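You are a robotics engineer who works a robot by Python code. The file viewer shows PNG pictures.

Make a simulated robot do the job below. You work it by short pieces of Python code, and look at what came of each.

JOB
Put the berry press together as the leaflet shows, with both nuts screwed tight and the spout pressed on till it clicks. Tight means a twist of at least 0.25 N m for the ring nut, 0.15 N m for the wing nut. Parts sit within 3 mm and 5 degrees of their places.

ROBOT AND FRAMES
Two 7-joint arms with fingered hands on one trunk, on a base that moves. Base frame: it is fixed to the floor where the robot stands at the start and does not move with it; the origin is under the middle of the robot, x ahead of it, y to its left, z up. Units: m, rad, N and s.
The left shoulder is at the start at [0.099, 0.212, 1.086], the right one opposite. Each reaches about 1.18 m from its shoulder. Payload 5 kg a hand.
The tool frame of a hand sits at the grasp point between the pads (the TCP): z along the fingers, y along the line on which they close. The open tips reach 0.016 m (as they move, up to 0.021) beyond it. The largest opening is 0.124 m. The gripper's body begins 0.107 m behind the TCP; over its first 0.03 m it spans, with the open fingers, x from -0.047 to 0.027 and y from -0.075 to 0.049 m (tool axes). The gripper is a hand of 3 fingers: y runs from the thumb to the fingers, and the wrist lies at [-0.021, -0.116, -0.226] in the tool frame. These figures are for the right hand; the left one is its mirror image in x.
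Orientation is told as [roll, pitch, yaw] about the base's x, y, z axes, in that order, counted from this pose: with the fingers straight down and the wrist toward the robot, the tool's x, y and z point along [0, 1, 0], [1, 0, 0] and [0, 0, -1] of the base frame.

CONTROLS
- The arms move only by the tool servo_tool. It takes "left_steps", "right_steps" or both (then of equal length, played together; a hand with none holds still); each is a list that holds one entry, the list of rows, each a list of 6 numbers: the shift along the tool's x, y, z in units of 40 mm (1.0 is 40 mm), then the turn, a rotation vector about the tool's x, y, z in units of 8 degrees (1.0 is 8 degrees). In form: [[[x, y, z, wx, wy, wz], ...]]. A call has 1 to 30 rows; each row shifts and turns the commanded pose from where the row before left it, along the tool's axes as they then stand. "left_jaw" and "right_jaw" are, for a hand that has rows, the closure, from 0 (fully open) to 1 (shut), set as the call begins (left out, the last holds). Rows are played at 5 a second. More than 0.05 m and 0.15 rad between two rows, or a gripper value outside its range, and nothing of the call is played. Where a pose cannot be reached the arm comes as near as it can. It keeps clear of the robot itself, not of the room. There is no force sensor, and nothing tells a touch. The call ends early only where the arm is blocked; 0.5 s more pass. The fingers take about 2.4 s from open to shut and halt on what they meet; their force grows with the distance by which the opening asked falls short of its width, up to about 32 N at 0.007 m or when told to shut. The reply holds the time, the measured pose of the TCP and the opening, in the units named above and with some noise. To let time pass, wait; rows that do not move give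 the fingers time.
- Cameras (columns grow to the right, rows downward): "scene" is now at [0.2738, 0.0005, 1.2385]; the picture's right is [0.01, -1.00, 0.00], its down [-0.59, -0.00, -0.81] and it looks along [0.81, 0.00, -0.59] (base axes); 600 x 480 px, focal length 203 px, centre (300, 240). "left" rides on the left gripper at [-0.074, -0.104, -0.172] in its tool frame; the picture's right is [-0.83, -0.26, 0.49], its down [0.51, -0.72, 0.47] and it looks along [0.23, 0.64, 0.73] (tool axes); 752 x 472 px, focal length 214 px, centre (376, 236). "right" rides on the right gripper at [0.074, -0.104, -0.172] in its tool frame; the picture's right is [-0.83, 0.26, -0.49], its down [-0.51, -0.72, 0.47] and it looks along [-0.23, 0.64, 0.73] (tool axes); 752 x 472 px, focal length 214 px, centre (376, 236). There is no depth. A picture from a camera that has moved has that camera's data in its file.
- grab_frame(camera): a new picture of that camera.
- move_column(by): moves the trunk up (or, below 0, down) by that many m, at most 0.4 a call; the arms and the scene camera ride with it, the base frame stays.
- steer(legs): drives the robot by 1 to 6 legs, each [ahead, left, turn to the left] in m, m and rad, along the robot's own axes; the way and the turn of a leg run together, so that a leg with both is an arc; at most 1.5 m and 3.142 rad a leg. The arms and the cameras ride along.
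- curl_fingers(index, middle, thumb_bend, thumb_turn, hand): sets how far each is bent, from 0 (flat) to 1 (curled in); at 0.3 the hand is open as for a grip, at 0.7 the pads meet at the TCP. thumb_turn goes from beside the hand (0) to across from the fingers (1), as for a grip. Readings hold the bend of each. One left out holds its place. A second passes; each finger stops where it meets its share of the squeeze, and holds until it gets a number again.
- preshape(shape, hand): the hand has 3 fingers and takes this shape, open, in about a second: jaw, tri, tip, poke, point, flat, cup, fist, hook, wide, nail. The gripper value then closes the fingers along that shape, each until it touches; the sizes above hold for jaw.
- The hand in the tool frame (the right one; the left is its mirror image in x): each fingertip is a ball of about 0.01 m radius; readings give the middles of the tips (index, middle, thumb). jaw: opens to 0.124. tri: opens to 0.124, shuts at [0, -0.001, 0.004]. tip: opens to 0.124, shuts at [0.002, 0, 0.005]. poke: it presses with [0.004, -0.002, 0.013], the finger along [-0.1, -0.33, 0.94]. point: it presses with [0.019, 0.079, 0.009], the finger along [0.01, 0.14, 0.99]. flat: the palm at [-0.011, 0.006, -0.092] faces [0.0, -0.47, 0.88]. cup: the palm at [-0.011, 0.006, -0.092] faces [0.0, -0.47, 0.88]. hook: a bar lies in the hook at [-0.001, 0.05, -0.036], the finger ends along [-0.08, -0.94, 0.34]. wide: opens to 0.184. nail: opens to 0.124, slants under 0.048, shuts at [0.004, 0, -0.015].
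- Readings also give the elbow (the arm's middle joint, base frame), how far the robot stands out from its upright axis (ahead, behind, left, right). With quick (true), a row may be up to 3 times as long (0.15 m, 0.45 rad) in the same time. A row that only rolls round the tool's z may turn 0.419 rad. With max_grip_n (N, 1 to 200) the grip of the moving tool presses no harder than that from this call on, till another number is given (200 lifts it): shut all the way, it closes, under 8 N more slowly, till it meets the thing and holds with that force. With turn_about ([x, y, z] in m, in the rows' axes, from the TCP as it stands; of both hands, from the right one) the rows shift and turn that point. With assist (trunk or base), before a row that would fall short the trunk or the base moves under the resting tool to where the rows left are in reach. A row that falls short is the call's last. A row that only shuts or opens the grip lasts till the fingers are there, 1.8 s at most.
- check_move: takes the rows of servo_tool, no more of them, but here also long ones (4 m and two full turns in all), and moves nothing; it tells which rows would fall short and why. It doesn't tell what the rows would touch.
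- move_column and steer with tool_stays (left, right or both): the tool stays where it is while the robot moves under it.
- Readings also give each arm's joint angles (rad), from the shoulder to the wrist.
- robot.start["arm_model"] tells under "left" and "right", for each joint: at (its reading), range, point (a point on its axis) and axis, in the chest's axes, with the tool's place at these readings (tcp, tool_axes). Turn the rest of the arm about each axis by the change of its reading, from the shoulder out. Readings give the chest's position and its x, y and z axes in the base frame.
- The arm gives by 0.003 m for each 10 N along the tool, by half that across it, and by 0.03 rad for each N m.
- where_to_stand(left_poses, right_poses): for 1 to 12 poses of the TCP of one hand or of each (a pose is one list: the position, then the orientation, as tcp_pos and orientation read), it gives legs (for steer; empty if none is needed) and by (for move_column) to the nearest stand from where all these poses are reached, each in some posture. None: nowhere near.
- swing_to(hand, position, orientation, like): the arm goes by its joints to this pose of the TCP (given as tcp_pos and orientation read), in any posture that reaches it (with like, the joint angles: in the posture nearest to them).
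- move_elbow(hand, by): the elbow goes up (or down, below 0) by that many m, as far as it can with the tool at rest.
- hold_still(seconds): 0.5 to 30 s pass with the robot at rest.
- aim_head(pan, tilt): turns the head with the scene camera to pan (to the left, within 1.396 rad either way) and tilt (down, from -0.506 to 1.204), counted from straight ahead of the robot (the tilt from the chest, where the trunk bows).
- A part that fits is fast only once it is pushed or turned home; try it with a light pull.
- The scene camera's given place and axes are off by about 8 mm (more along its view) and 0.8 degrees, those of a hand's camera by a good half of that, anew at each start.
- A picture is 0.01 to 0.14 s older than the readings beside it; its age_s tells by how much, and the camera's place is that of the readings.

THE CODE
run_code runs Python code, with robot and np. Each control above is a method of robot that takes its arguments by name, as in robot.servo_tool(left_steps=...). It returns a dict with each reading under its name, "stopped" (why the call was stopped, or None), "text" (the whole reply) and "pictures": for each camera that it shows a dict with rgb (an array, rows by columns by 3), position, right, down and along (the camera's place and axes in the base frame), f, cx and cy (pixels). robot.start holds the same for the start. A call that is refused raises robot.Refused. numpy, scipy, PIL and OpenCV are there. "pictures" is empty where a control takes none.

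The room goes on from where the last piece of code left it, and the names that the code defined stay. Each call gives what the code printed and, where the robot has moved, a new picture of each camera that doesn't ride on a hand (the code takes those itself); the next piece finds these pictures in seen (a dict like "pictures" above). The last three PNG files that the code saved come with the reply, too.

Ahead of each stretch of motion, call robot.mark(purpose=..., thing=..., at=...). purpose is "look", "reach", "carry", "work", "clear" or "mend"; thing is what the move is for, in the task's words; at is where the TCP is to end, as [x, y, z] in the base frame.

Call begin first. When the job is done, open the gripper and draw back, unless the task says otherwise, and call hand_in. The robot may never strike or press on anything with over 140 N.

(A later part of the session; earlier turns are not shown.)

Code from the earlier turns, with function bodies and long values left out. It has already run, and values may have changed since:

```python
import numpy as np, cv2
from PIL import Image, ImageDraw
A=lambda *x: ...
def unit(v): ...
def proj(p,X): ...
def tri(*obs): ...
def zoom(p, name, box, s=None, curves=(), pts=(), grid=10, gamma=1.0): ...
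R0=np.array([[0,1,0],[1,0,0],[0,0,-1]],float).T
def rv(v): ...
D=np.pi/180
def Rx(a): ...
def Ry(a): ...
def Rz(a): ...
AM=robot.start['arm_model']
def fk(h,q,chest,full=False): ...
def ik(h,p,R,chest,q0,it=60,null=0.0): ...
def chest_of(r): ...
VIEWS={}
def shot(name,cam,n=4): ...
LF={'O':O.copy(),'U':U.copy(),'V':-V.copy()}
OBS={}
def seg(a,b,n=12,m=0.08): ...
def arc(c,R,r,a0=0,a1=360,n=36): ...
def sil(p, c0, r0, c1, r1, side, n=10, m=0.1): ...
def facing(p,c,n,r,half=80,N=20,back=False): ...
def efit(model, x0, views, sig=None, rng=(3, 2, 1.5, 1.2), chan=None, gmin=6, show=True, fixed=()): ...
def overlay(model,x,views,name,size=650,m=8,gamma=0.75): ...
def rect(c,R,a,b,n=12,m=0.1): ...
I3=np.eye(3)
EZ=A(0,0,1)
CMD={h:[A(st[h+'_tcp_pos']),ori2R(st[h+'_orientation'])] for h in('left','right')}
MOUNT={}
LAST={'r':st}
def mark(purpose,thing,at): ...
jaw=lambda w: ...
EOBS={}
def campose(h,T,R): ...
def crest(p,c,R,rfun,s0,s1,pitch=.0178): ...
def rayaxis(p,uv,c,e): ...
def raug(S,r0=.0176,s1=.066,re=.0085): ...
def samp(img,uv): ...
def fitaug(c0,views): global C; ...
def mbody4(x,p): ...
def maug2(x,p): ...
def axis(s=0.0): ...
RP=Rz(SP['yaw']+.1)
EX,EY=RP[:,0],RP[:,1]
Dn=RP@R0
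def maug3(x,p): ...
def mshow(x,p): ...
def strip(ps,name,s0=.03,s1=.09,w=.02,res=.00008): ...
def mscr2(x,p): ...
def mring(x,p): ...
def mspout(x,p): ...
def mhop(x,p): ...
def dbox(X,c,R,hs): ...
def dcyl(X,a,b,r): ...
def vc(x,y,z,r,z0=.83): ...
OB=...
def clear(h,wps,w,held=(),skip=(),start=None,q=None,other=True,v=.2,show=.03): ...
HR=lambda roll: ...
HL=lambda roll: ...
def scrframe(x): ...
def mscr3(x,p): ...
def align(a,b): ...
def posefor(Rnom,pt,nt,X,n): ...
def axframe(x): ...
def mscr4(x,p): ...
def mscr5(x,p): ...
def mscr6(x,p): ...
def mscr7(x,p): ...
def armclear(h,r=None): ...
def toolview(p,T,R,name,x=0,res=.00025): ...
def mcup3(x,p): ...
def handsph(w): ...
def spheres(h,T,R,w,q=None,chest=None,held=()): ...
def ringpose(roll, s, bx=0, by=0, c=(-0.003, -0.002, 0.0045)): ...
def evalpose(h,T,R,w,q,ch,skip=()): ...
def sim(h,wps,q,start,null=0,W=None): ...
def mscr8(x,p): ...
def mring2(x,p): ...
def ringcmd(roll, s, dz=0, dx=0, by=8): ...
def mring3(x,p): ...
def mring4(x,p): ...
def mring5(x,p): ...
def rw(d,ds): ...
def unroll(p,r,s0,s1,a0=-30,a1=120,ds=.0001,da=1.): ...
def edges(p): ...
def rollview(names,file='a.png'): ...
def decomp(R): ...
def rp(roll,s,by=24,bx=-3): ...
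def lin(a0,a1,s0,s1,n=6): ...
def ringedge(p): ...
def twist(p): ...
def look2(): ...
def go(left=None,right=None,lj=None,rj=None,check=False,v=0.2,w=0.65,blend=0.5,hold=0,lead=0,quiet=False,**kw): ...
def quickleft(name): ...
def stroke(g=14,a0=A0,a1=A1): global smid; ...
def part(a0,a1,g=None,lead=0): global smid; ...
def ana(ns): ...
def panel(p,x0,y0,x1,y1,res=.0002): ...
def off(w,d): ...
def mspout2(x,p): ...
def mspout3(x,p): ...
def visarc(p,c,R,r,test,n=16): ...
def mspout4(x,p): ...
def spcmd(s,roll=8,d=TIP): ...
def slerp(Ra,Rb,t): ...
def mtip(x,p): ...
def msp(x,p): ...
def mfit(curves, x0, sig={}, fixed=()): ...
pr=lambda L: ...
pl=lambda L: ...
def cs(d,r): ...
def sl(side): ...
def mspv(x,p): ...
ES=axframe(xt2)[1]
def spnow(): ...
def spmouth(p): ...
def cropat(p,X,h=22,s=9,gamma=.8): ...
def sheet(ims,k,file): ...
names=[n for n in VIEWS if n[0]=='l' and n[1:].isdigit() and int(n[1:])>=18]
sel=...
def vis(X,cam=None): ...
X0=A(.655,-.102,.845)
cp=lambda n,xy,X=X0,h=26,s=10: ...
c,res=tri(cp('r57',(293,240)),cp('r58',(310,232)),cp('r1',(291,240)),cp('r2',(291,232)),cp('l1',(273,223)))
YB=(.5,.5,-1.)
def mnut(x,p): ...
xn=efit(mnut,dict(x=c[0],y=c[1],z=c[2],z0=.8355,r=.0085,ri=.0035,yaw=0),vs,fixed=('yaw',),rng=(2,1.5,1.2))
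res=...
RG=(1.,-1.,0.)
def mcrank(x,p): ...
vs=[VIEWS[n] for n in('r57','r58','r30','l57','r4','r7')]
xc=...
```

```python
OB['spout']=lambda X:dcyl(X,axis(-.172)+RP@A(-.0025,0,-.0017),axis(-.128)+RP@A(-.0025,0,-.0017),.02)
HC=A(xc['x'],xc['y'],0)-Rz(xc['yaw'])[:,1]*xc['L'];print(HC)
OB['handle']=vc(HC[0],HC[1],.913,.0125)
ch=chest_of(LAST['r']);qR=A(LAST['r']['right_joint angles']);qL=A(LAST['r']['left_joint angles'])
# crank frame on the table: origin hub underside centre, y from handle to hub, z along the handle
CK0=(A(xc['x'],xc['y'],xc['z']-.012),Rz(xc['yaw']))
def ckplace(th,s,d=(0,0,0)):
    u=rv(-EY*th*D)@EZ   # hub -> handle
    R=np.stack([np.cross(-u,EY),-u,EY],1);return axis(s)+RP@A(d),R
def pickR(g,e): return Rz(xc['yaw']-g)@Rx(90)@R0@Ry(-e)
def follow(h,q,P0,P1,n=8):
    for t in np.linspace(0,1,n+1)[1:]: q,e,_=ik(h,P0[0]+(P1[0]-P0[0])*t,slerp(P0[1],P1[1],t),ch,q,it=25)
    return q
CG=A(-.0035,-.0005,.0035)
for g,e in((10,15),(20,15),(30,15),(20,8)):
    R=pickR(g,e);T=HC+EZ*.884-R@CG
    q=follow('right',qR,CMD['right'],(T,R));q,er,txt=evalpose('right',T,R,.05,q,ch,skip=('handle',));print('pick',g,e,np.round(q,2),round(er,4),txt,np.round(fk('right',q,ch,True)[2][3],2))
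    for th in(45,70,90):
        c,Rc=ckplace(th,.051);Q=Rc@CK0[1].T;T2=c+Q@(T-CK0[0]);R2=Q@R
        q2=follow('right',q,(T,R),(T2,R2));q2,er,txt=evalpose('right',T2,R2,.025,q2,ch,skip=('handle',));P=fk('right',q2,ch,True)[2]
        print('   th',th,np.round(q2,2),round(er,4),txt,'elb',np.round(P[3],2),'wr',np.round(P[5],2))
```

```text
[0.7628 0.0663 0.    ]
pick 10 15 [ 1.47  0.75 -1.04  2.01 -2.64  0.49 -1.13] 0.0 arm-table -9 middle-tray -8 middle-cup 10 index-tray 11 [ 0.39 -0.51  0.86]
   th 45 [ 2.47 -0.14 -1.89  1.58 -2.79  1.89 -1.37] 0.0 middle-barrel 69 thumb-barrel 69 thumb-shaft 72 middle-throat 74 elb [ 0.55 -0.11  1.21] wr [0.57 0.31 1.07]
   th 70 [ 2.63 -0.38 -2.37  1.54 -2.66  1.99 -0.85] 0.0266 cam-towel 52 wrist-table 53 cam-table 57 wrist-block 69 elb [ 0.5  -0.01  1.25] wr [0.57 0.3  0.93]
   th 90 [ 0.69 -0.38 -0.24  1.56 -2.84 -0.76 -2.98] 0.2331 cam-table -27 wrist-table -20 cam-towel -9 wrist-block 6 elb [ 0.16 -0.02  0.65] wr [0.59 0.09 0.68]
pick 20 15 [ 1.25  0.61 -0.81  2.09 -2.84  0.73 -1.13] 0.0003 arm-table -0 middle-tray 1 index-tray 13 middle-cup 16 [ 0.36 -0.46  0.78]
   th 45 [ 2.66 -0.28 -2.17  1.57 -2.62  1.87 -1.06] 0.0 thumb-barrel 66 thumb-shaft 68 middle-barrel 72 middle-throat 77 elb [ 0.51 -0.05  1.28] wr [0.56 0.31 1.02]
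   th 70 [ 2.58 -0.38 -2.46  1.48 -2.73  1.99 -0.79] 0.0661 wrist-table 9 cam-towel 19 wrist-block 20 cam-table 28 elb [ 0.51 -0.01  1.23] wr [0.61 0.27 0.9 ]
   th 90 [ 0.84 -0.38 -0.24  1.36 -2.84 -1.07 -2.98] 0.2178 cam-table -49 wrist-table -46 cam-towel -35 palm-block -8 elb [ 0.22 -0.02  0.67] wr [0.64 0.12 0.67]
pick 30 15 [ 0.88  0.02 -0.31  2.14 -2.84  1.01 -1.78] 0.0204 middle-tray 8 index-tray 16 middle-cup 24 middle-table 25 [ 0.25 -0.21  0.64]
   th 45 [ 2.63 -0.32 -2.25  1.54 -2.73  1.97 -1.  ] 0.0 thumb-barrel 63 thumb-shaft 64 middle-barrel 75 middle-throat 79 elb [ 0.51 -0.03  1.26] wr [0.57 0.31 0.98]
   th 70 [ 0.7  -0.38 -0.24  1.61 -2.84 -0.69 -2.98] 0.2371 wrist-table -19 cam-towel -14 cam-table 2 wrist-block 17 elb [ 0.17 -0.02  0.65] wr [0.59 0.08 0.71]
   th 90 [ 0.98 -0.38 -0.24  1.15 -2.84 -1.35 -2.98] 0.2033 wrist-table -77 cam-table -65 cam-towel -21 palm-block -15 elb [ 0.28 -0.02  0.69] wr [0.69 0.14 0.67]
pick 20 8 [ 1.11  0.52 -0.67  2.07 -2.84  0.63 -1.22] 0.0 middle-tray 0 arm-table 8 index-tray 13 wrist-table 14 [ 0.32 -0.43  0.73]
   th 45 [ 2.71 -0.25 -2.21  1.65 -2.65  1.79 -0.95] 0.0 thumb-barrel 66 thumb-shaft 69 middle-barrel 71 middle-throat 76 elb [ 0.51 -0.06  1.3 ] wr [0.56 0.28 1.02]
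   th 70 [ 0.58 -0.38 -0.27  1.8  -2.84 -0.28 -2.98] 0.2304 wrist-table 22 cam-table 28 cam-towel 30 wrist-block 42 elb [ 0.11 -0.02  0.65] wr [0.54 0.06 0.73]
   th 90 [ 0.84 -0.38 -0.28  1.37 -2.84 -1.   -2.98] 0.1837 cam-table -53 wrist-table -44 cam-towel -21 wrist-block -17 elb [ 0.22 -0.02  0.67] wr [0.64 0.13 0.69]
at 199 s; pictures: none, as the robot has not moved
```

```python
def ikbest(h,T,R,n=40,seed=0):
    rg=A(AM[h]['range']);rs=np.random.RandomState(seed);out=[]
    for i in range(n):
        q,e,e2=ik(h,T,R,ch,rs.uniform(rg[:,0],rg[:,1]),it=60,null=.03)
        if e<.002 and e2<.02: out.append(q)
    u=[]
    for q in out:
        if all(np.abs(q-v).max()>.35 for v in u): u.append(q)
    return u
for g,e in((45,10),(60,8),(75,8)):
    R=pickR(g,e);T=HC+EZ*.884-R@CG
    print('pick',g,e)
    for q in ikbest('right',T,R,20):
        q,er,txt=evalpose('right',T,R,.05,q,ch,skip=('handle',));print('  ',np.round(q,2),txt,np.round(fk('right',q,ch,True)[2][3],2))
        for th in(-20,):
            c,Rc=ckplace(th,.051);Q=Rc@CK0[1].T;T2=c+Q@(T-CK0[0]);R2=Q@R
            q2=follow('right',q,(T,R),(T2,R2));q2,er,txt=evalpose('right',T2,R2,.025,q2,ch,skip=('handle',));P=fk('right',q2,ch,True)[2]
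            print('      th',th,np.round(q2,2),round(er,4),txt,'elb',np.round(P[3],2),'wr',np.round(P[5],2))
print(qR)
```

```text
pick 45 10
   [ 1.66  0.64 -1.42  2.16 -0.29 -1.29  2.91] middle-tray 19 index-tray 20 palm-table 23 arm-table 23 [ 0.45 -0.47  0.89]
      th -20 [ 2.43 -0.08 -1.62  1.25  0.72 -1.54  1.37] 0.0 thumb-shaft 59 thumb-barrel 59 thumb-throat 74 middle-barrel 78 elb [ 0.56 -0.14  1.2 ] wr [0.7  0.28 1.21]
   [ 0.73 -0.23 -0.29  2.16 -0.19 -0.88  1.42] middle-tray 19 index-tray 20 palm-table 23 middle-table 24 [ 0.18 -0.09  0.63]
      th -20 [ 1.78 -0.38 -0.65  1.25 -0.4  -1.67  0.63] 0.0001 thumb-shaft 59 thumb-barrel 59 elbow-table 65 thumb-throat 74 elb [ 0.51 -0.01  0.94] wr [0.7  0.28 1.21]
   [ 2.15  0.58 -1.97  2.16 -0.19 -1.39 -2.94] middle-tray 19 index-tray 20 palm-table 23 middle-table 24 [ 0.51 -0.45  1.06]
      th -20 [ 2.95 -0.35 -2.52  1.37  1.54 -0.94 -2.98] 0.0486 thumb-shaft 59 thumb-barrel 59 thumb-throat 74 middle-barrel 78 elb [ 0.44 -0.03  1.37] wr [0.7  0.25 1.14]
   [ 0.97  0.24 -0.63  2.16 -0.33 -1.03  2.09] middle-tray 19 index-tray 20 palm-table 23 middle-table 24 [ 0.28 -0.3   0.66]
      th -20 [ 2.03 -0.17 -1.05  1.25  0.09 -1.72  0.96] 0.0 thumb-shaft 59 thumb-barrel 59 thumb-throat 74 middle-barrel 78 elb [ 0.56 -0.1   1.03] wr [0.7  0.28 1.21]
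pick 60 8
   [ 1.6   0.49 -1.4   2.12 -0.41 -1.62  2.9 ] palm-table 19 arm-table 21 middle-table 24 index-tray 26 [ 0.46 -0.4   0.85]
      th -20 [ 2.31 -0.04 -1.57  1.39  0.33 -1.61  1.45] 0.0 thumb-shaft 55 thumb-barrel 56 thumb-throat 73 middle-throat 80 elb [ 0.57 -0.16  1.14] wr [0.67 0.28 1.15]
   [ 0.72 -0.25 -0.43  2.12 -0.71 -0.89  1.84] palm-table 19 middle-table 24 index-tray 26 middle-tray 27 [ 0.17 -0.08  0.63]
      th -20 [ 1.63 -0.36 -0.69  1.39 -0.63 -1.48  0.67] 0.0 elbow-table 51 thumb-shaft 55 arm-table 55 thumb-barrel 56 elb [ 0.48 -0.02  0.88] wr [0.67 0.28 1.15]
   [ 2.08  0.45 -1.91  2.12 -0.13 -1.75 -2.93] palm-table 19 middle-table 24 index-tray 26 middle-tray 27 [ 0.54 -0.39  1.03]
      th -20 [ 2.95 -0.38 -2.55  1.41  1.37 -0.99 -2.98] 0.0482 thumb-shaft 55 thumb-barrel 56 thumb-throat 73 middle-throat 80 elb [ 0.44 -0.01  1.37] wr [0.69 0.25 1.11]
   [ 0.95  0.12 -0.71  2.12 -0.69 -1.2   2.25] palm-table 19 middle-table 24 index-tray 26 middle-tray 27 [ 0.27 -0.25  0.65]
      th -20 [ 1.85 -0.17 -1.    1.39 -0.29 -1.62  0.94] 0.0 elbow-table 50 thumb-shaft 55 thumb-barrel 56 thumb-throat 73 elb [ 0.54 -0.1   0.95] wr [0.67 0.28 1.15]
   [ 0.73 -0.21 -0.46  2.12  2.42  0.92 -1.26] palm-table 19 middle-table 24 index-tray 26 middle-tray 27 [ 0.18 -0.1   0.63]
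      th -20 [ 1.65 -0.34 -0.72  1.39  2.55  1.5  -2.45] 0.0 elbow-table 46 arm-table 54 thumb-shaft 55 thumb-barrel 56 elb [ 0.49 -0.03  0.88] wr [0.67 0.28 1.15]
   [ 1.13  0.29 -0.9   2.12  2.51  1.36 -0.68] palm-table 19 middle-table 24 index-tray 26 middle-tray 27 [ 0.34 -0.32  0.69]
      th -20 [ 1.84 -0.18 -0.98  1.39  2.84  1.61 -2.21] 0.0 elbow-table 48 thumb-shaft 55 thumb-barrel 56 thumb-throat 73 elb [ 0.54 -0.1   0.95] wr [0.67 0.28 1.15]
pick 75 8
   [ 2.37  0.16 -2.19  2.02 -2.78  1.98  0.66] palm-table 19 middle-table 24 wrist-table 31 index-tray 33 [ 0.57 -0.25  1.15]
      th -20 [ 2.83 -0.3  -2.35  1.45 -2.39  1.38 -0.96] 0.0 thumb-shaft 51 thumb-barrel 55 thumb-throat 72 middle-throat 80 elb [ 0.48 -0.05  1.34] wr [0.65 0.28 1.09]
   [ 1.58  0.34 -1.39  2.02 -0.5  -1.91  2.88] arm-table 16 palm-table 19 middle-table 24 elbow-table 31 [ 0.48 -0.33  0.83]
      th -20 [ 2.24 -0.03 -1.63  1.45  0.02 -1.65  1.54] 0.0 thumb-shaft 51 thumb-barrel 55 thumb-throat 72 middle-throat 80 elb [ 0.57 -0.16  1.11] wr [0.65 0.28 1.09]
   [ 0.77 -0.25 -0.57  2.02 -1.11 -1.1   2.16] palm-table 19 middle-table 24 wrist-table 31 index-tray 33 [ 0.19 -0.07  0.64]
      th -20 [ 1.5  -0.35 -0.72  1.45 -0.9  -1.27  0.76] 0.0 arm-table 50 thumb-shaft 51 thumb-barrel 55 thumb-throat 72 elb [ 0.45 -0.02  0.83] wr [0.65 0.28 1.09]
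   [ 0.79 -0.23 -0.58  2.02  2.04  1.13 -0.97] palm-table 19 middle-table 24 wrist-table 31 index-tray 33 [ 0.2  -0.08  0.64]
      th -20 [ 1.52 -0.34 -0.74  1.45  2.26  1.28 -2.36] 0.0 arm-table 46 thumb-shaft 51 thumb-barrel 55 elbow-table 69 elb [ 0.46 -0.03  0.83] wr [0.65 0.28 1.09]
   [ 1.12  0.13 -0.92  2.02  2.27  1.57 -0.68] palm-table 19 middle-table 24 wrist-table 31 index-tray 33 [ 0.34 -0.24  0.68]
      th -20 [ 1.84 -0.1  -1.15  1.45  2.67  1.55 -2.03] 0.0 elbow-table 38 thumb-shaft 51 thumb-barrel 55 thumb-throat 72 elb [ 0.55 -0.13  0.94] wr [0.65 0.28 1.09]
   [ 1.06  0.09 -0.86  2.02 -0.91 -1.51  2.42] palm-table 19 middle-table 24 wrist-table 31 index-tray 33 [ 0.32 -0.23  0.67]
      th -20 [ 1.79 -0.13 -1.09  1.45 -0.53 -1.52  1.06] 0.0 elbow-table 27 thumb-shaft 51 thumb-barrel 55 arm-table 57 elb [ 0.54 -0.12  0.92] wr [0.65 0.28 1.09]
[ 1.841  0.846 -1.288  1.787 -1.993  0.26  -1.342]
at 199 s; pictures: none, as the robot has not moved
```

```python
def camof(h,T,R):
    m,Rm=MOUNT[h];Rc=R@Rm
    return dict(position=T+R@m,right=Rc[:,0],down=Rc[:,1],along=Rc[:,2],f=214,cx=376,cy=236,cam=h)
SQ=axis(.0625)
OB['towel']=lambda X:dbox(X,A(.79,.465,.83),RP,A(.11,.12,.03))
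res=[]
for pit in(-22,-10,0):
  for yaw in(-30,-15,0):
    R=RP@Rz(yaw)@Ry(pit)@R0
    for cx_ in(.76,.79,.82):
      for cy_ in(.27,.30,.33):
        for cz_ in(1.03,1.05,1.07,1.09):
            T=A(cx_,cy_,cz_)-R@MOUNT['left'][0];c=camof('left',T,R);u=proj(c,SQ);z=(SQ-c['position'])@c['along']
            if not(30<u[0]<700 and 30<u[1]<440): continue
            d=min(f(c_)-r for n,c_,r in spheres('left',T,R,.045) for k,f in OB.items())
            if d>.018:
                v=unit(c['position']-SQ);res.append((round(np.sqrt(z*np.linalg.norm(SQ-c['position']))*np.sqrt(z/np.linalg.norm(SQ-c['position']))**.5/214*1000,2),pit,yaw,cx_,cy_,cz_,np.round(T,3),np.round(u),round(d,3),round(np.degrees(np.arccos(v@EY))),round(np.degrees(np.arctan2(v[2],-v@EX)))))
for r_ in sorted(res,key=lambda t:t[0])[:25]: print(r_)
print(LF['O'],LF['O']+.3*LF['V'])
```

```text
(np.float64(0.32), -22, 0, 0.82, 0.27, 1.03, array([0.984, 0.334, 0.909]), array([632., 193.]), np.float64(0.043), 57, 47)
(np.float64(0.37), -22, 0, 0.82, 0.27, 1.05, array([0.984, 0.334, 0.929]), array([634., 241.]), np.float64(0.048), 61, 55)
(np.float64(0.39), -10, 0, 0.82, 0.27, 1.05, array([0.956, 0.336, 0.899]), array([587., 195.]), np.float64(0.031), 61, 55)
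(np.float64(0.39), -10, 0, 0.82, 0.3, 1.05, array([0.956, 0.366, 0.899]), array([677., 143.]), np.float64(0.03), 50, 54)
(np.float64(0.4), -22, -15, 0.82, 0.3, 1.03, array([0.995, 0.32 , 0.909]), array([606., 155.]), np.float64(0.02), 45, 46)
(np.float64(0.4), -10, -15, 0.82, 0.3, 1.03, array([0.968, 0.329, 0.879]), array([573., 109.]), np.float64(0.022), 45, 46)
(np.float64(0.41), -22, 0, 0.82, 0.27, 1.07, array([0.984, 0.334, 0.949]), array([635., 279.]), np.float64(0.055), 65, 61)
(np.float64(0.42), -22, -15, 0.82, 0.27, 1.05, array([0.995, 0.29 , 0.929]), array([555., 246.]), np.float64(0.018), 61, 55)
(np.float64(0.42), -22, -15, 0.82, 0.33, 1.03, array([0.995, 0.35 , 0.909]), array([664., 104.]), np.float64(0.044), 36, 45)
(np.float64(0.43), -22, 0, 0.79, 0.3, 1.03, array([0.954, 0.364, 0.909]), array([623., 126.]), np.float64(0.033), 52, 34)
(np.float64(0.43), -10, -15, 0.82, 0.33, 1.03, array([0.968, 0.359, 0.879]), array([632.,  55.]), np.float64(0.022), 36, 45)
(np.float64(0.44), -22, -15, 0.82, 0.3, 1.05, array([0.995, 0.32 , 0.929]), array([610., 199.]), np.float64(0.028), 50, 54)
(np.float64(0.44), -22, 0, 0.79, 0.27, 1.03, array([0.954, 0.334, 0.909]), array([547., 172.]), np.float64(0.034), 64, 35)
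(np.float64(0.44), -10, -15, 0.82, 0.27, 1.05, array([0.968, 0.299, 0.899]), array([521., 202.]), np.float64(0.023), 61, 55)
(np.float64(0.45), -10, 0, 0.82, 0.3, 1.07, array([0.956, 0.366, 0.919]), array([660., 186.]), np.float64(0.046), 54, 60)
(np.float64(0.45), 0, -15, 0.82, 0.27, 1.05, array([0.941, 0.307, 0.878]), array([497., 167.]), np.float64(0.019), 61, 55)
(np.float64(0.46), -22, 0, 0.82, 0.27, 1.09, array([0.984, 0.334, 0.969]), array([636., 310.]), np.float64(0.063), 68, 65)
(np.float64(0.46), -10, -15, 0.82, 0.3, 1.05, array([0.968, 0.329, 0.899]), array([572., 154.]), np.float64(0.036), 50, 54)
(np.float64(0.46), -10, 0, 0.82, 0.27, 1.07, array([0.956, 0.336, 0.919]), array([583., 228.]), np.float64(0.047), 65, 61)
(np.float64(0.47), -22, -15, 0.82, 0.27, 1.07, array([0.995, 0.29 , 0.949]), array([564., 278.]), np.float64(0.027), 65, 61)
(np.float64(0.47), -22, -15, 0.82, 0.33, 1.05, array([0.995, 0.35 , 0.929]), array([662., 152.]), np.float64(0.044), 41, 53)
(np.float64(0.47), 0, 0, 0.82, 0.3, 1.07, array([0.927, 0.367, 0.898]), array([622., 149.]), np.float64(0.024), 54, 60)
(np.float64(0.48), -22, 0, 0.79, 0.27, 1.05, array([0.954, 0.334, 0.929]), array([556., 209.]), np.float64(0.051), 66, 43)
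(np.float64(0.48), -22, 0, 0.79, 0.3, 1.05, array([0.954, 0.364, 0.929]), array([625., 170.]), np.float64(0.05), 55, 42)
(np.float64(0.48), -10, -15, 0.82, 0.33, 1.05, array([0.968, 0.359, 0.899]), array([622., 107.]), np.float64(0.04), 41, 53)
[1.1465 0.2707 1.0885] [0.9968 0.2752 0.8296]
at 199 s; pictures: none, as the robot has not moved
```

```python
p,R=CMD['right']
RW_=Dn@Ry(-15)
wr=[(p-ES*.04,R,.1),(p-ES*.07+A(-.02,0,.02),slerp(R,RW_,.25)),(A(.775,-.10,.985),RW_)]
q=clear('right',wr,.058,show=.03)
Rl=CMD['left'][1];wl=[(A(.95,.362,.927),Rl)]
q=clear('left',wl,.05,show=.05)
mark('clear','spout',wr[-1][0])
go(right=[(p+ES*.003,R,.02,.4)],rj=jaw(.058),blend=0,quiet=True)
go(right=wr,quiet=True)
mark('look','square shaft',wl[-1][0])
go(left=wl,lj=jaw(.046))
l,r=look2();print(l['name'],len(OBS[l['name']]),len(EOBS[l['name']]),l['e'])
zoom(l,'a.png',(560,110,680,230),gamma=.8)
Image.fromarray(np.clip(l['rgb'],0,255).astype(np.uint8)).resize((1504,944)).save('l.png')
Image.fromarray(np.clip(r['rgb'],0,255).astype(np.uint8)).resize((1504,944)).save('r.png')
```

```text
thumb-spout 9@0; middle-spout 11@4; index-spout 12@4; index-scr 22@0; thumb-scr 24@0; middle-scr 24@0; middle-cup 25@4 | ik 0.000 [ 2.55  0.62 -1.76  1.89 -1.98  1.55 -1.91] elbow [ 0.48 -0.46  1.23]
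thumb-towel 43@33 | ik 0.000 [ 1.65  0.9  -0.75  1.62  0.77 -1.01  0.51] elbow [0.38 0.57 0.95]
left tcp [0.9489 0.3615 0.9236] err mm [-1.1 -0.5 -3.4] deg [ 0.09  0.16 -0.07] w 0.044 elbow [0.38 0.57 0.94] q [ 1.64  0.89 -0.74  1.62  0.77 -1.01  0.5 ] t 205.7
l65 46 40 [ 0.0002 -0.0002  0.      0.0002  0.0009 -0.0009]
a.png box (560, 110, 680, 230) scale 10.0
at 206 s; pictures: scene, a.png, l.png, r.png
```

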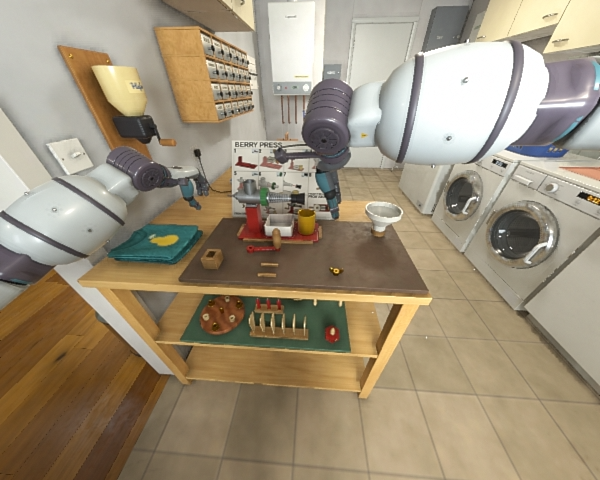

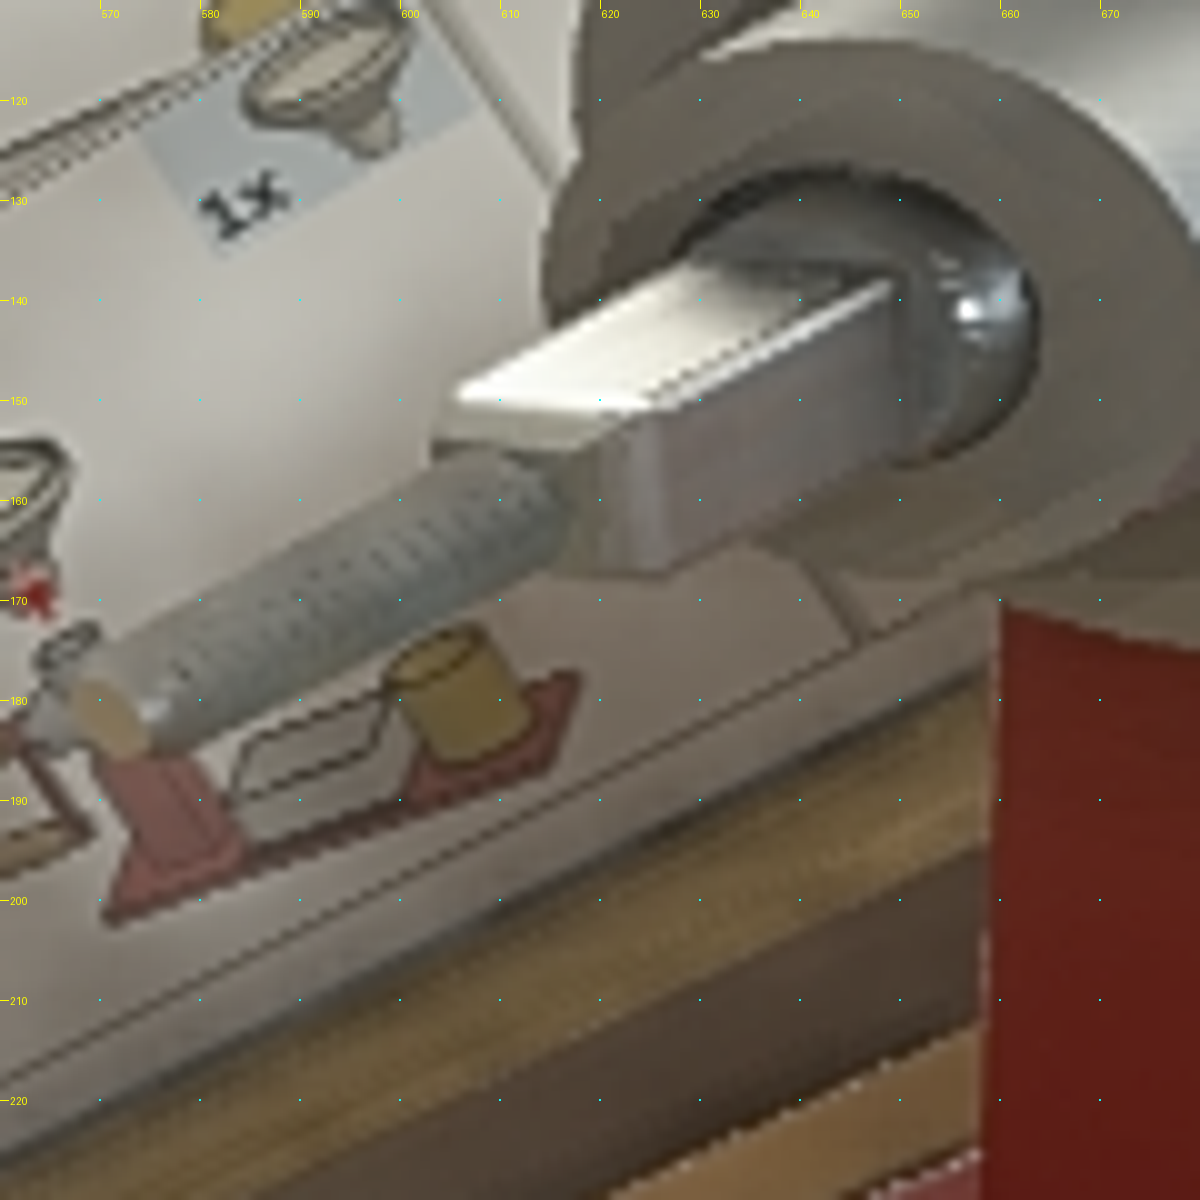

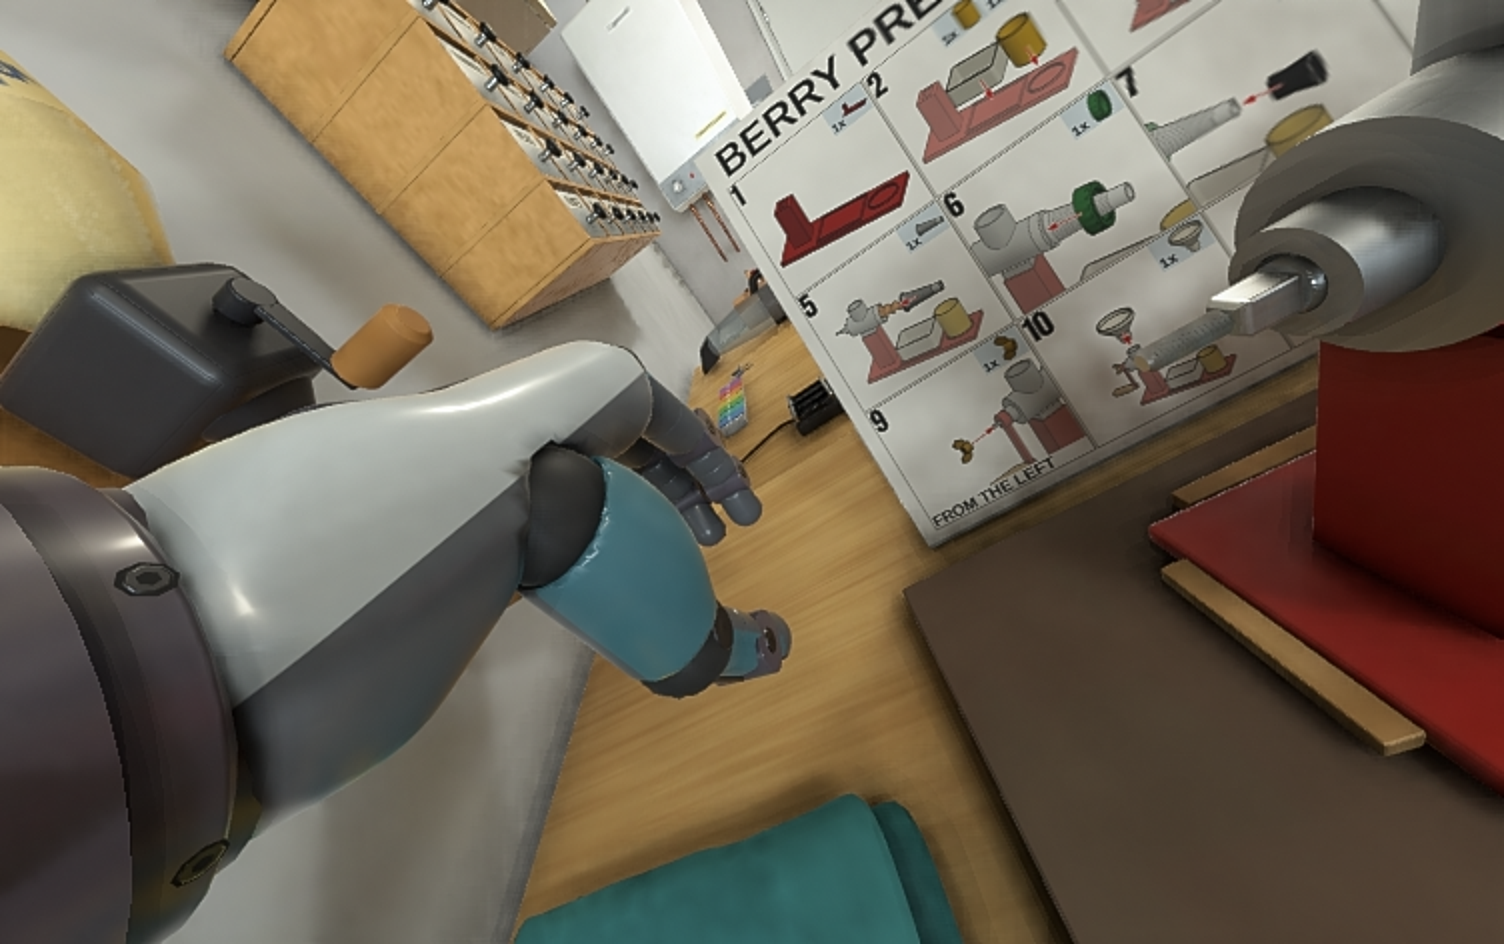

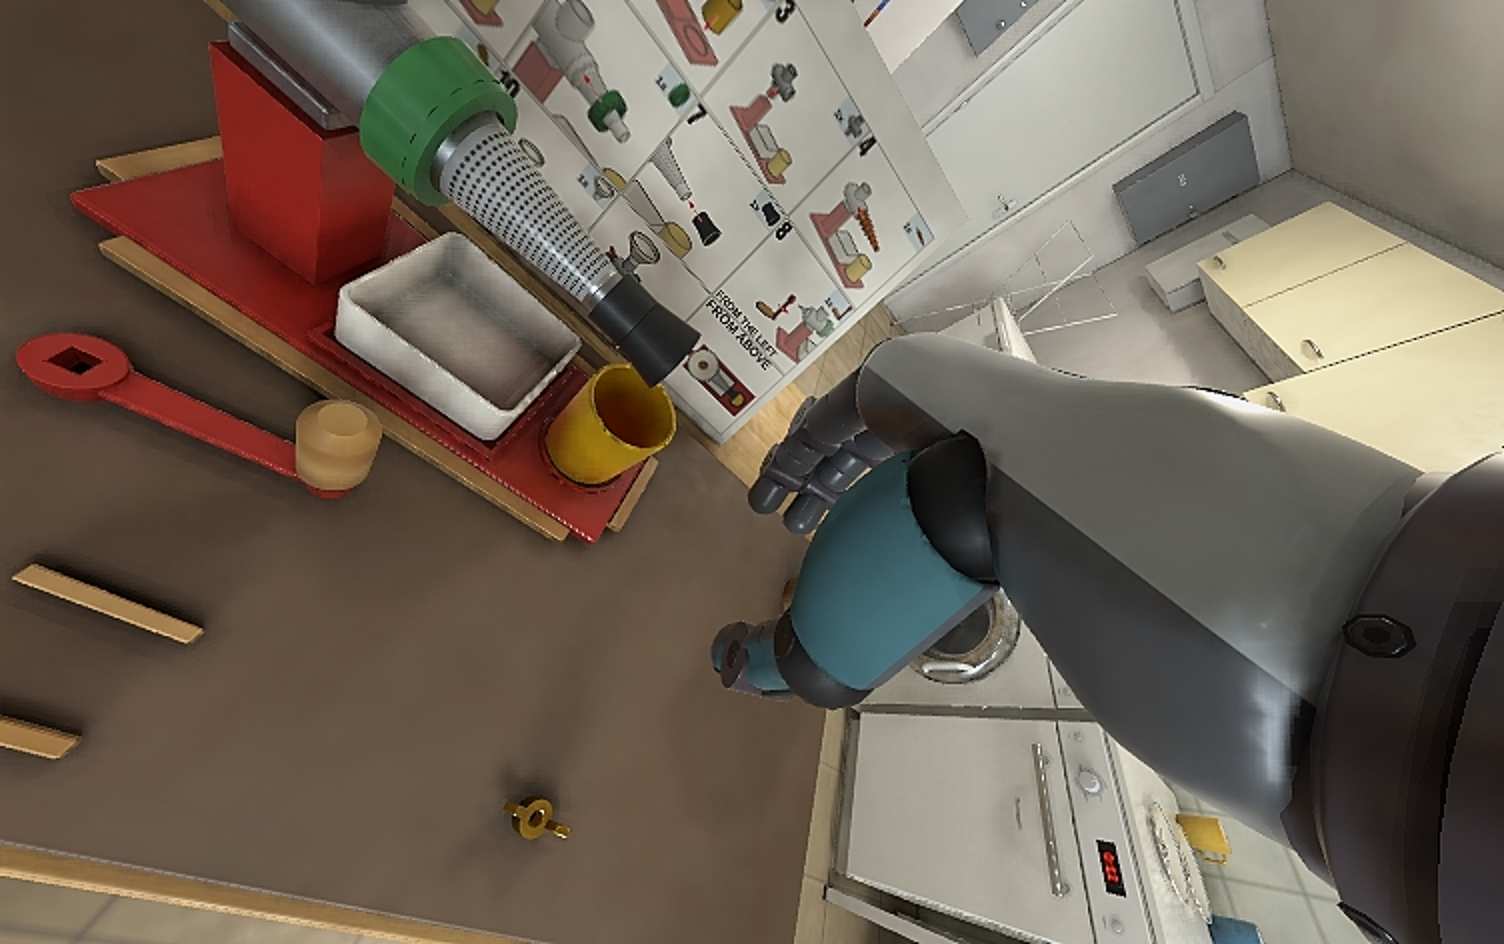

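```python
pz=lambda L:A(L)/10+[560,110]
def shaftframe(x):
    R=RP@Rz(x['az'])@Rx(x['ax']);c=axis(.06)+RP@A(x['dx'],0,x['dz']);e=R[:,1]
    return c,e,R@Ry(x['phi'])   # phi>0: the top flat leans away from the robot
def sqc(x,i,j,s,a=None):
    c,e,R=shaftframe(x);a=x['a'] if a is None else a;return c+e*(s-.06)+R@A(i*a,0,j*a)
def rnd(x,s,r,n=60):
    c,e,R=shaftframe(x);return arc(c+e*(s-.06),np.stack([R[:,0],R[:,2],e],1),r,0,360,n)
def line(a,b): return seg(a,b,4,-.3)
def thr(side):
    def fn(x,p):
        c,e,R=shaftframe(x);return sorted([sil(p,c+e*.004,x['rt'],c+e*.02,x['rt'],s,4,-.3) for s in(1,-1)],key=lambda c:proj(p,c)[0,1])[side]
    return fn
C=[(l65,lambda x,p:line(sqc(x,1,1,x['s1']),sqc(x,1,1,x['s0'])),pz([(462,391),(570,328),(680,262)])),
(l65,lambda x,p:line(sqc(x,-1,1,x['s1']),sqc(x,-1,1,x['s0'])),pz([(680,402),(780,345),(880,287)])),
(l65,lambda x,p:line(sqc(x,-1,-1,x['s1']),sqc(x,-1,-1,x['s0'])),pz([(680,566),(740,535),(880,465)])),
(l65,lambda x,p:line(sqc(x,1,1,x['s1']),sqc(x,-1,1,x['s1'])),pz([(470,400),(550,406),(630,411)])),
(l65,lambda x,p:line(sqc(x,-1,-1,x['s1']),sqc(x,-1,1,x['s1'])),pz([(663,430),(666,490),(668,560)])),
(l65,lambda x,p:line(sqc(x,1,1,x['s0']),sqc(x,-1,1,x['s0'])),pz([(720,258),(800,264),(870,272)])),
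(l65,lambda x,p:line(sqc(x,-1,-1,x['s0']),sqc(x,-1,1,x['s0'])),pz([(896,310),(900,380),(903,440)])),
(l65,thr(0),pz([(140,625),(280,548),(420,468)])),(l65,thr(1),pz([(200,738),(350,660),(520,578)])),
(l65,lambda x,p:rnd(x,x['st'],x['rtip']),pz([(78,700),(100,680),(135,700),(148,738),(128,757),(90,735)])),
(l65,lambda x,p:arc(axis(x['sb'])+RP@A(x['bx'],0,x['bz']),np.stack([EX,EZ,EY],1),.012,0,360,90),pz([(543,270),(600,135),(700,62),(860,40),(1020,75),(1140,165),(1150,520),(1050,565)])),
(l65,lambda x,p:arc(axis(x['sb'])+RP@A(x['bx'],0,x['bz']),np.stack([EX,EZ,EY],1),x['rh'],0,360,90),pz([(675,240),(730,185),(840,163),(960,200),(1030,280),(1035,370),(985,440),(920,465)]))]
x0=dict(dx=0,dz=0,phi=10,a=.004,s0=.050,s1=.0615,rt=.0029,st=.080,rtip=.0017,az=-.5,ax=0,sb=.0488,bx=0,bz=0,rh=.006)
xsh=mfit(C,x0,sig={'az':.4,'ax':.4,'sb':.0005,'bx':.0007,'bz':.0005,'a':.0002,'dx':.001,'dz':.001})
def mv(x,p): return [fn(x,p) if len(fn(x,p))>4 else seg(fn(x,p)[0],fn(x,p)[-1],10,.19) for q,fn,_ in C]
overlay(mv,xsh,[l65,l64],'a.png',size=900,m=5)
```

```text
dx=0.0004(0.0008) dz=0.0003(0.0007) phi=0.6710(0.7687) a=0.0038(0.0001) s0=0.0502(0.0008) s1=0.0587(0.0007) rt=0.0029(0.0001) st=0.0768(0.0006) rtip=0.0019(0.0001) az=-0.6960(0.3483) ax=0.2361(0.3116) sb=0.0488(0.0003) bx=-0.0000(0.0003) bz=0.0008(0.0002) rh=0.0068(0.0001) rms 0.48
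at 206 s; pictures: a.png
```

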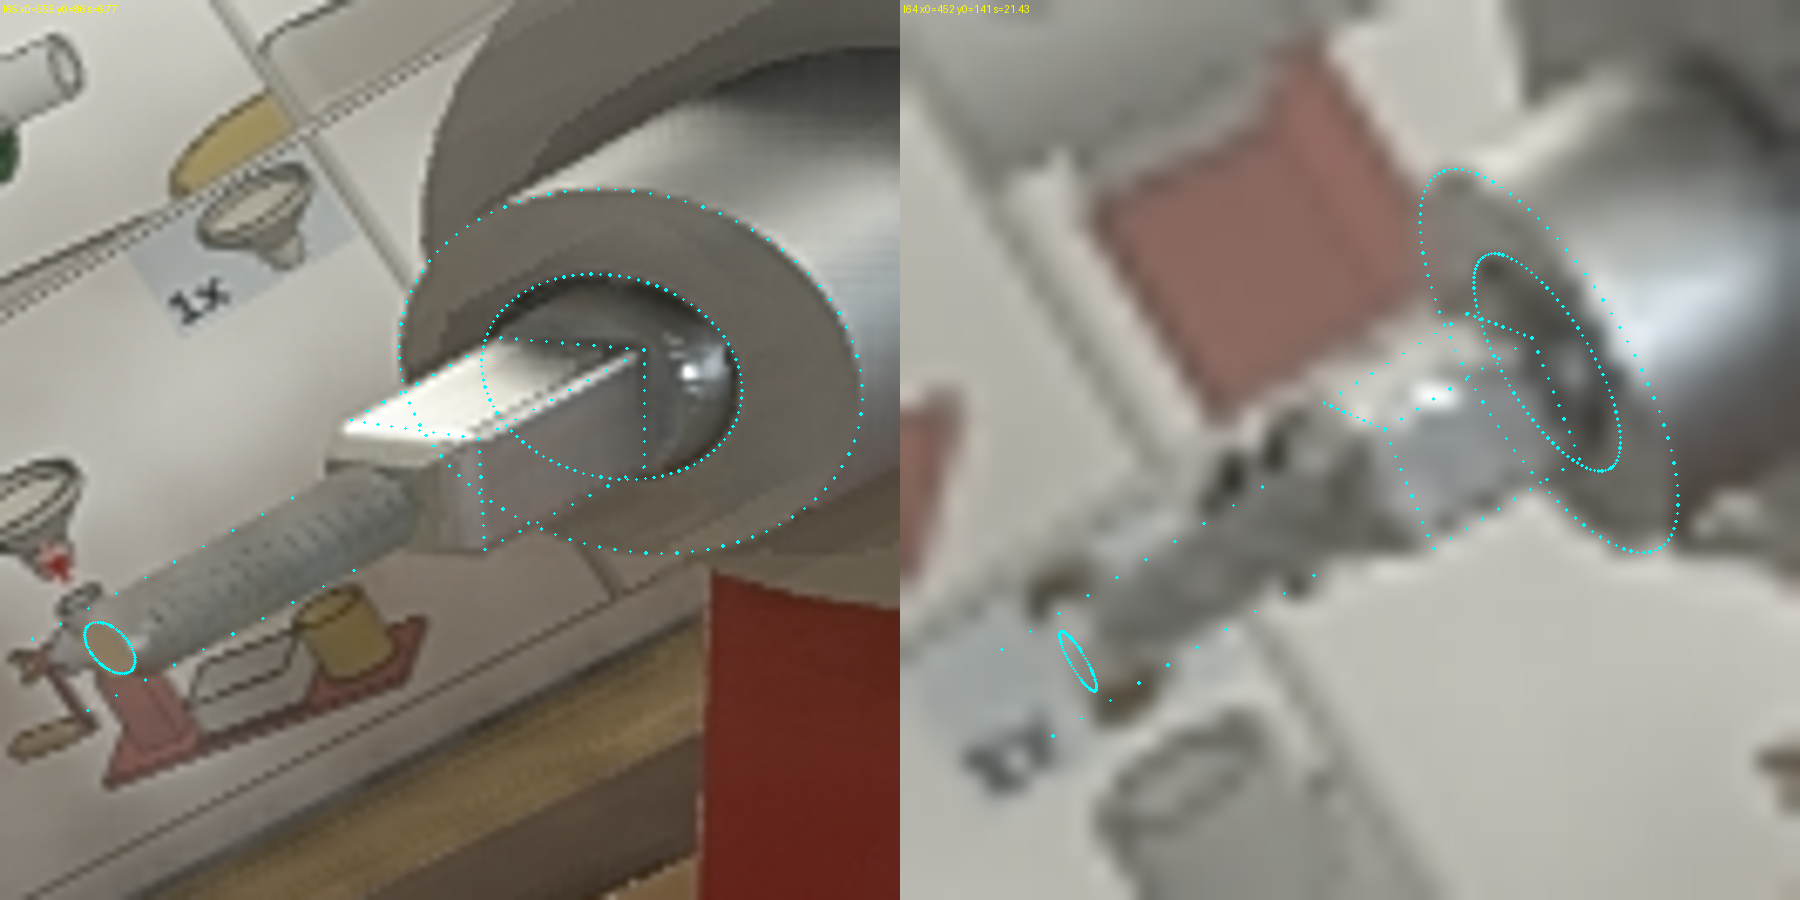

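```python
AK=-20
Rk=Rz(xc['yaw'])@R0@Rz(AK)
CH=A(.003,.002,0)
HUB=A(xc['x'],xc['y'],.8515)
Tk=HUB-Rk@CH
p,R=CMD['left']
wl=[(A(.83,.335,.935),slerp(R,Rk,.35)),(A(.762,.21,.915),slerp(R,Rk,.9)),(Tk+A(0,0,.032),Rk,.12)]
q=clear('left',wl,.046,show=.05)
# look ahead at the mounting pose
c,Rc=ckplace(0,.085);Q=Rc@CK0[1].T;T2=c+Q@(Tk-CK0[0]);R2=Q@Rk
q2=follow('left',q,(Tk,Rk),(T2,R2));print(evalpose('left',T2,R2,.02,q2,ch),np.round(fk('left',q2,ch,True)[2][3],2))
go(left=wl,check=True)
```

```text
cam-other cam 23@31; index-barrel 28@26; index-column 29@33; index-table 31@39; middle-table 31@39; wrist-other cam 32@39; middle-column 32@39; thumb-table 32@39; middle-barrel 34@31; index-shaft 35@22; thumb-block 35@25; index-tray 38@39; index-throat 38@34; index-ring 41@39; palm-barrel 42@39; thumb-towel 42@5; palm-throat 44@36; middle-shaft 45@25; palm-ring 45@39; middle-throat 47@39 | ik 0.000 [ 1.69  0.63 -0.89  2.02  0.62 -1.97  1.28] elbow [0.46 0.47 0.91]
(array([ 1.296 ,  0.5913, -0.1081,  1.4691,  1.6788, -1.1893,  0.9705]), np.float64(2.0581186106843887e-10), 'arm-table -11 arm-towel -8 index-shaft 14 middle-shaft 14') [0.37 0.48 0.8 ]
13 rows: every row is in reach
left fingertips at the last pose, as now bent (base frame): [[0.79, 0.155, 0.875], [0.781, 0.177, 0.875], [0.726, 0.135, 0.876]]
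at 206 s; pictures: scene
```

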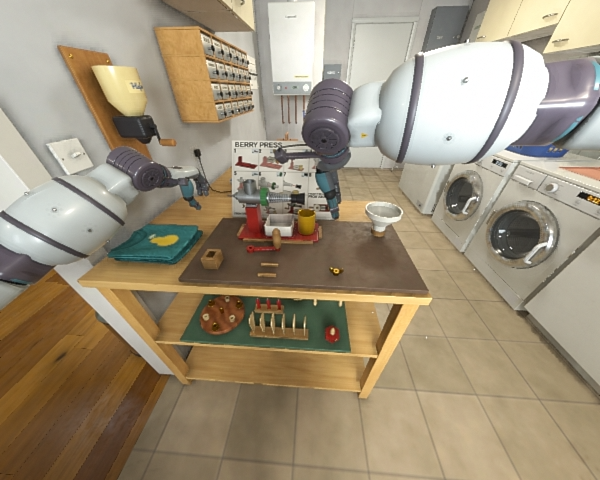

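```python
def elbowto(h,T,R,q,z):
    q=q.copy()
    for i in range(200):
        _,_,P,Ax=fk(h,q,ch,True);Tt=fk(h,q,ch)[0]
        J=np.r_[np.cross(Ax,Tt-P).T,Ax.T];n=np.linalg.svd(J)[2][-1]
        dz=(fk(h,q+1e-3*n,ch,True)[2][3][2]-P[3][2])/1e-3;d=z-P[3][2]
        if abs(d)<.002: break
        q,_,_=ik(h,T,R,ch,q+n*np.clip(d/dz,-.05,.05),it=5)
    return q
qL=A(LAST['r']['left_joint angles'])
NUT=A(xn['x'],xn['y'],.8515);Rn=Rz(-5)@R0
def chain(h,q,poses,w=.02,skip=(),names=None):
    P0=poses[0]
    for i,P in enumerate(poses[1:]):
        q=follow(h,q,P0,P);q,e,txt=evalpose(h,*P,w,q,ch,skip);print('  ',names[i] if names else i,np.round(q,2),round(e,3),txt,np.round(fk(h,q,ch,True)[2][3],2));P0=P
    return q
hl=lambda rho,s:(axis(s),HL(rho))
for z in(1.05,1.15):
    q=elbowto('left',*CMD['left'],qL,z);print(z,np.round(q,2),evalpose('left',*CMD['left'],.046,q,ch)[2])
    chain('left',q,[CMD['left'],(Tk,Rk),(T2,R2),hl(-20,.066),hl(10,.066),(NUT,Rn),hl(-75,.09),hl(15,.08),hl(-100,.08)],skip=('shaft','barrel','handle'),names=['pick','pre','on','roll10','nut','-75','15','-100'])
```

```text
1.05 [ 2.02  1.03 -1.32  1.62  0.86 -0.81  0.74] thumb-towel 46 palm-grinder 59 arm-wall 61 thumb-table 63
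   pick [ 2.    0.77 -1.35  2.02  0.82 -1.71  1.55] 0.0 index-table -0 middle-table -0 thumb-table 1 index-tray 36 [0.46 0.52 1.02]
   pre [ 1.51  0.95 -0.73  1.47  2.22 -0.8   0.79] 0.0 arm-wall 24 arm-towel 37 arm-table 48 palm-towel 62 [0.35 0.59 0.92]
   on [ 1.52  0.93 -0.76  1.51  2.18 -0.74  0.83] 0.0 middle-column 32 arm-towel 33 index-throat 35 thumb-throat 35 [0.35 0.58 0.92]
   roll10 [ 1.31  0.75 -0.44  1.46  2.31 -0.75  0.16] 0.0 arm-table -28 arm-towel -26 wrist-towel 7 wrist-table 30 [0.35 0.53 0.83]
   nut [ 2.03  0.4  -1.43  2.08  0.82 -1.68  1.48] 0.0 index-table -0 middle-table -0 thumb-table 1 palm-table 106 [0.55 0.37 1.02]
   -75 [ 1.74  0.83 -0.79  1.28  1.99 -1.44  1.73] 0.0 cam-grinder 25 wrist-grinder 34 arm-wall 34 middle-towel 54 [0.42 0.55 0.96]
   15 [ 1.25  0.6  -0.22  1.42  2.14 -0.9   0.14] 0.0 arm-table -51 arm-towel -40 wrist-towel -2 wrist-table 21 [0.36 0.48 0.79]
   -100 [ 1.88  0.75 -0.93  1.09  2.1  -1.69  2.01] 0.0 wrist-grinder -14 cam-grinder 35 arm-grinder 46 thumb-throat 46 [0.46 0.52 0.99]
1.15 [ 2.46  1.01 -1.93  1.62  0.9  -0.62  0.98] thumb-towel 46 palm-grinder 59 arm-wall 62 thumb-table 63
   pick [ 2.43  0.75 -1.88  2.02  1.01 -1.45  1.75] 0.0 index-table -0 middle-table -0 thumb-table 1 index-tray 36 [0.46 0.52 1.16]
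   pre [ 1.83  1.06 -1.24  1.47  2.64 -0.66  0.54] 0.0 arm-wall 13 palm-towel 62 arm-towel 66 middle-column 66 [0.35 0.61 1.01]
   on [ 1.84  1.04 -1.26  1.51  2.61 -0.59  0.57] 0.0 arm-wall 31 middle-column 32 index-throat 35 thumb-throat 35 [0.36 0.61 1.  ]
   roll10 [ 1.5   0.92 -0.84  1.46  2.78 -0.62 -0.14] 0.0 arm-towel -6 arm-table 0 wrist-towel 6 wrist-table 29 [0.35 0.58 0.91]
   nut [ 2.56  0.33 -1.97  2.08  1.07 -1.24  1.8 ] 0.0 index-table -0 middle-table -0 thumb-table 1 palm-table 106 [0.53 0.34 1.24]
   -75 [ 2.22  0.94 -1.64  1.28  2.51 -1.17  1.5 ] 0.0 arm-wall 19 cam-grinder 25 wrist-grinder 38 middle-towel 54 [0.41 0.58 1.1 ]
   15 [ 1.47  0.9  -0.8   1.42  2.84 -0.67 -0.27] 0.0 arm-towel -15 arm-table -9 wrist-towel -3 wrist-table 20 [0.35 0.57 0.9 ]
   -100 [ 2.3   0.81 -1.77  1.09  2.63 -1.46  1.77] 0.0 wrist-grinder -10 cam-grinder 35 arm-wall 42 thumb-throat 46 [0.45 0.54 1.12]
at 206 s; pictures: none, as the robot has not moved
```

```python
q=A([1.83,1.06,-1.24,1.47,2.64,-.66,.54])
for rho,s in((-20,.10),(-45,.10),(-70,.10),(0,.09)):
    P=hl(rho,s);q1=follow('left',q,(T2,R2),P);print(rho,s)
    for z in(.92,1.0,1.1,1.2,1.28):
        q2=elbowto('left',*P,q1,z);q2,e,txt=evalpose('left',*P,.02,q2,ch,('shaft','barrel','handle'));print('  ',np.round(q2,2),txt,np.round(fk('left',q2,ch,True)[2][3],2))
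s65=shot('s65','scene')
zoom(VIEWS['s57'],'a.png',(0,60,200,380),s=3.6,grid=20)
zoom(VIEWS['r33'],'b.png',(0,280,380,472),s=4,grid=20)
print(vis(A(.66,.6,1.0))[:30])
```

```text
-20 0.1
   [ 1.51  0.94 -0.73  1.46  2.22 -0.8   0.78] arm-wall 24 arm-towel 34 arm-table 45 palm-towel 59 [0.35 0.59 0.92]
   [ 1.8   1.05 -1.21  1.46  2.62 -0.66  0.55] arm-wall 14 palm-towel 59 arm-towel 62 middle-column 66 [0.35 0.61 1.  ]
   [ 1.99  1.07 -1.48  1.46  2.84 -0.62  0.39] arm-wall 11 palm-towel 59 middle-column 66 wrist-towel 67 [0.35 0.62 1.04]
   [ 1.99  1.07 -1.48  1.46  2.84 -0.62  0.39] arm-wall 11 palm-towel 59 middle-column 66 wrist-towel 67 [0.35 0.62 1.04]
   [ 1.99  1.07 -1.48  1.46  2.84 -0.62  0.39] arm-wall 11 palm-towel 59 middle-column 66 wrist-towel 67 [0.35 0.62 1.04]
-45 0.1
   [ 1.55  0.88 -0.64  1.42  1.96 -1.12  1.31] arm-wall 24 cam-grinder 46 palm-towel 54 arm-towel 56 [0.37 0.57 0.92]
   [ 1.82  1.01 -1.11  1.42  2.27 -0.94  1.18] arm-wall 10 cam-grinder 46 palm-towel 54 middle-towel 58 [0.37 0.6  1.  ]
   [ 2.26  1.04 -1.78  1.42  2.72 -0.79  0.92] arm-wall 6 cam-grinder 46 palm-towel 54 middle-towel 58 [0.37 0.61 1.1 ]
   [ 2.37  1.02 -1.94  1.42  2.84 -0.76  0.84] arm-wall 8 cam-grinder 46 palm-towel 54 middle-towel 58 [0.37 0.6  1.12]
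   [ 2.37  1.02 -1.94  1.42  2.84 -0.76  0.84] arm-wall 8 cam-grinder 46 palm-towel 54 middle-towel 58 [0.37 0.6  1.12]
-70 0.1
   [ 1.62  0.76 -0.56  1.29  1.85 -1.5   1.69] cam-grinder 15 arm-wall 37 wrist-grinder 42 middle-towel 52 [0.41 0.53 0.92]
   [ 1.85  0.91 -1.03  1.29  2.15 -1.29  1.59] cam-grinder 15 arm-wall 17 wrist-grinder 44 middle-towel 52 [0.4  0.57 1.  ]
   [ 2.24  0.97 -1.68  1.29  2.54 -1.11  1.4 ] arm-wall 11 cam-grinder 15 wrist-grinder 48 middle-towel 52 [0.4  0.59 1.1 ]
   [ 2.5   0.91 -2.12  1.29  2.84 -1.03  1.22] cam-grinder 15 arm-wall 17 wrist-grinder 49 middle-towel 52 [0.4  0.57 1.17]
   [ 2.5   0.91 -2.12  1.29  2.84 -1.03  1.22] cam-grinder 15 arm-wall 17 wrist-grinder 49 middle-towel 52 [0.4  0.57 1.17]
0 0.09
   [ 1.52  0.95 -0.84  1.45  2.62 -0.65  0.16] arm-towel 12 arm-table 19 wrist-towel 26 arm-wall 29 [0.34 0.59 0.92]
   [ 1.64  1.01 -1.05  1.45  2.84 -0.61  0.01] arm-towel 23 arm-wall 23 wrist-towel 26 arm-table 32 [0.35 0.6  0.96]
   [ 1.64  1.01 -1.05  1.45  2.84 -0.61  0.01] arm-towel 23 arm-wall 23 wrist-towel 26 arm-table 32 [0.35 0.6  0.96]
   [ 1.64  1.01 -1.05  1.45  2.84 -0.61  0.01] arm-towel 23 arm-wall 23 wrist-towel 26 arm-table 32 [0.35 0.6  0.96]
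   [ 1.64  1.01 -1.05  1.45  2.84 -0.61  0.01] arm-towel 23 arm-wall 23 wrist-towel 26 arm-table 32 [0.35 0.6  0.96]
a.png box (0, 60, 200, 380) scale 3.6
b.png box (0, 280, 380, 472) scale 4
[(1.28, 'l1'), (1.28, 'l3'), (1.28, 'l5'), (1.28, 'l6'), (1.28, 'l7'), (1.29, 'l4'), (1.47, 'r40'), (1.47, 'r53'), (1.48, 'r41'), (1.48, 'r47'), (1.48, 'r50'), (1.72, 'r54'), (1.84, 'r48'), (1.84, 'r51'), (1.99, 'r32'), (2.1, 'r61'), (2.1, 'r62'), (2.11, 'r60'), (2.11, 'r63'), (2.11, 'r64'), (2.22, 'r55'), (2.23, 'r59'), (2.24, 'r35'), (2.24, 'r36'), (2.25, 'r34'), (2.27, 'r38'), (2.31, 's1'), (2.31, 's10'), (2.31, 's16'), (2.31, 's25')]
at 206 s; pictures: a.png, b.png
```

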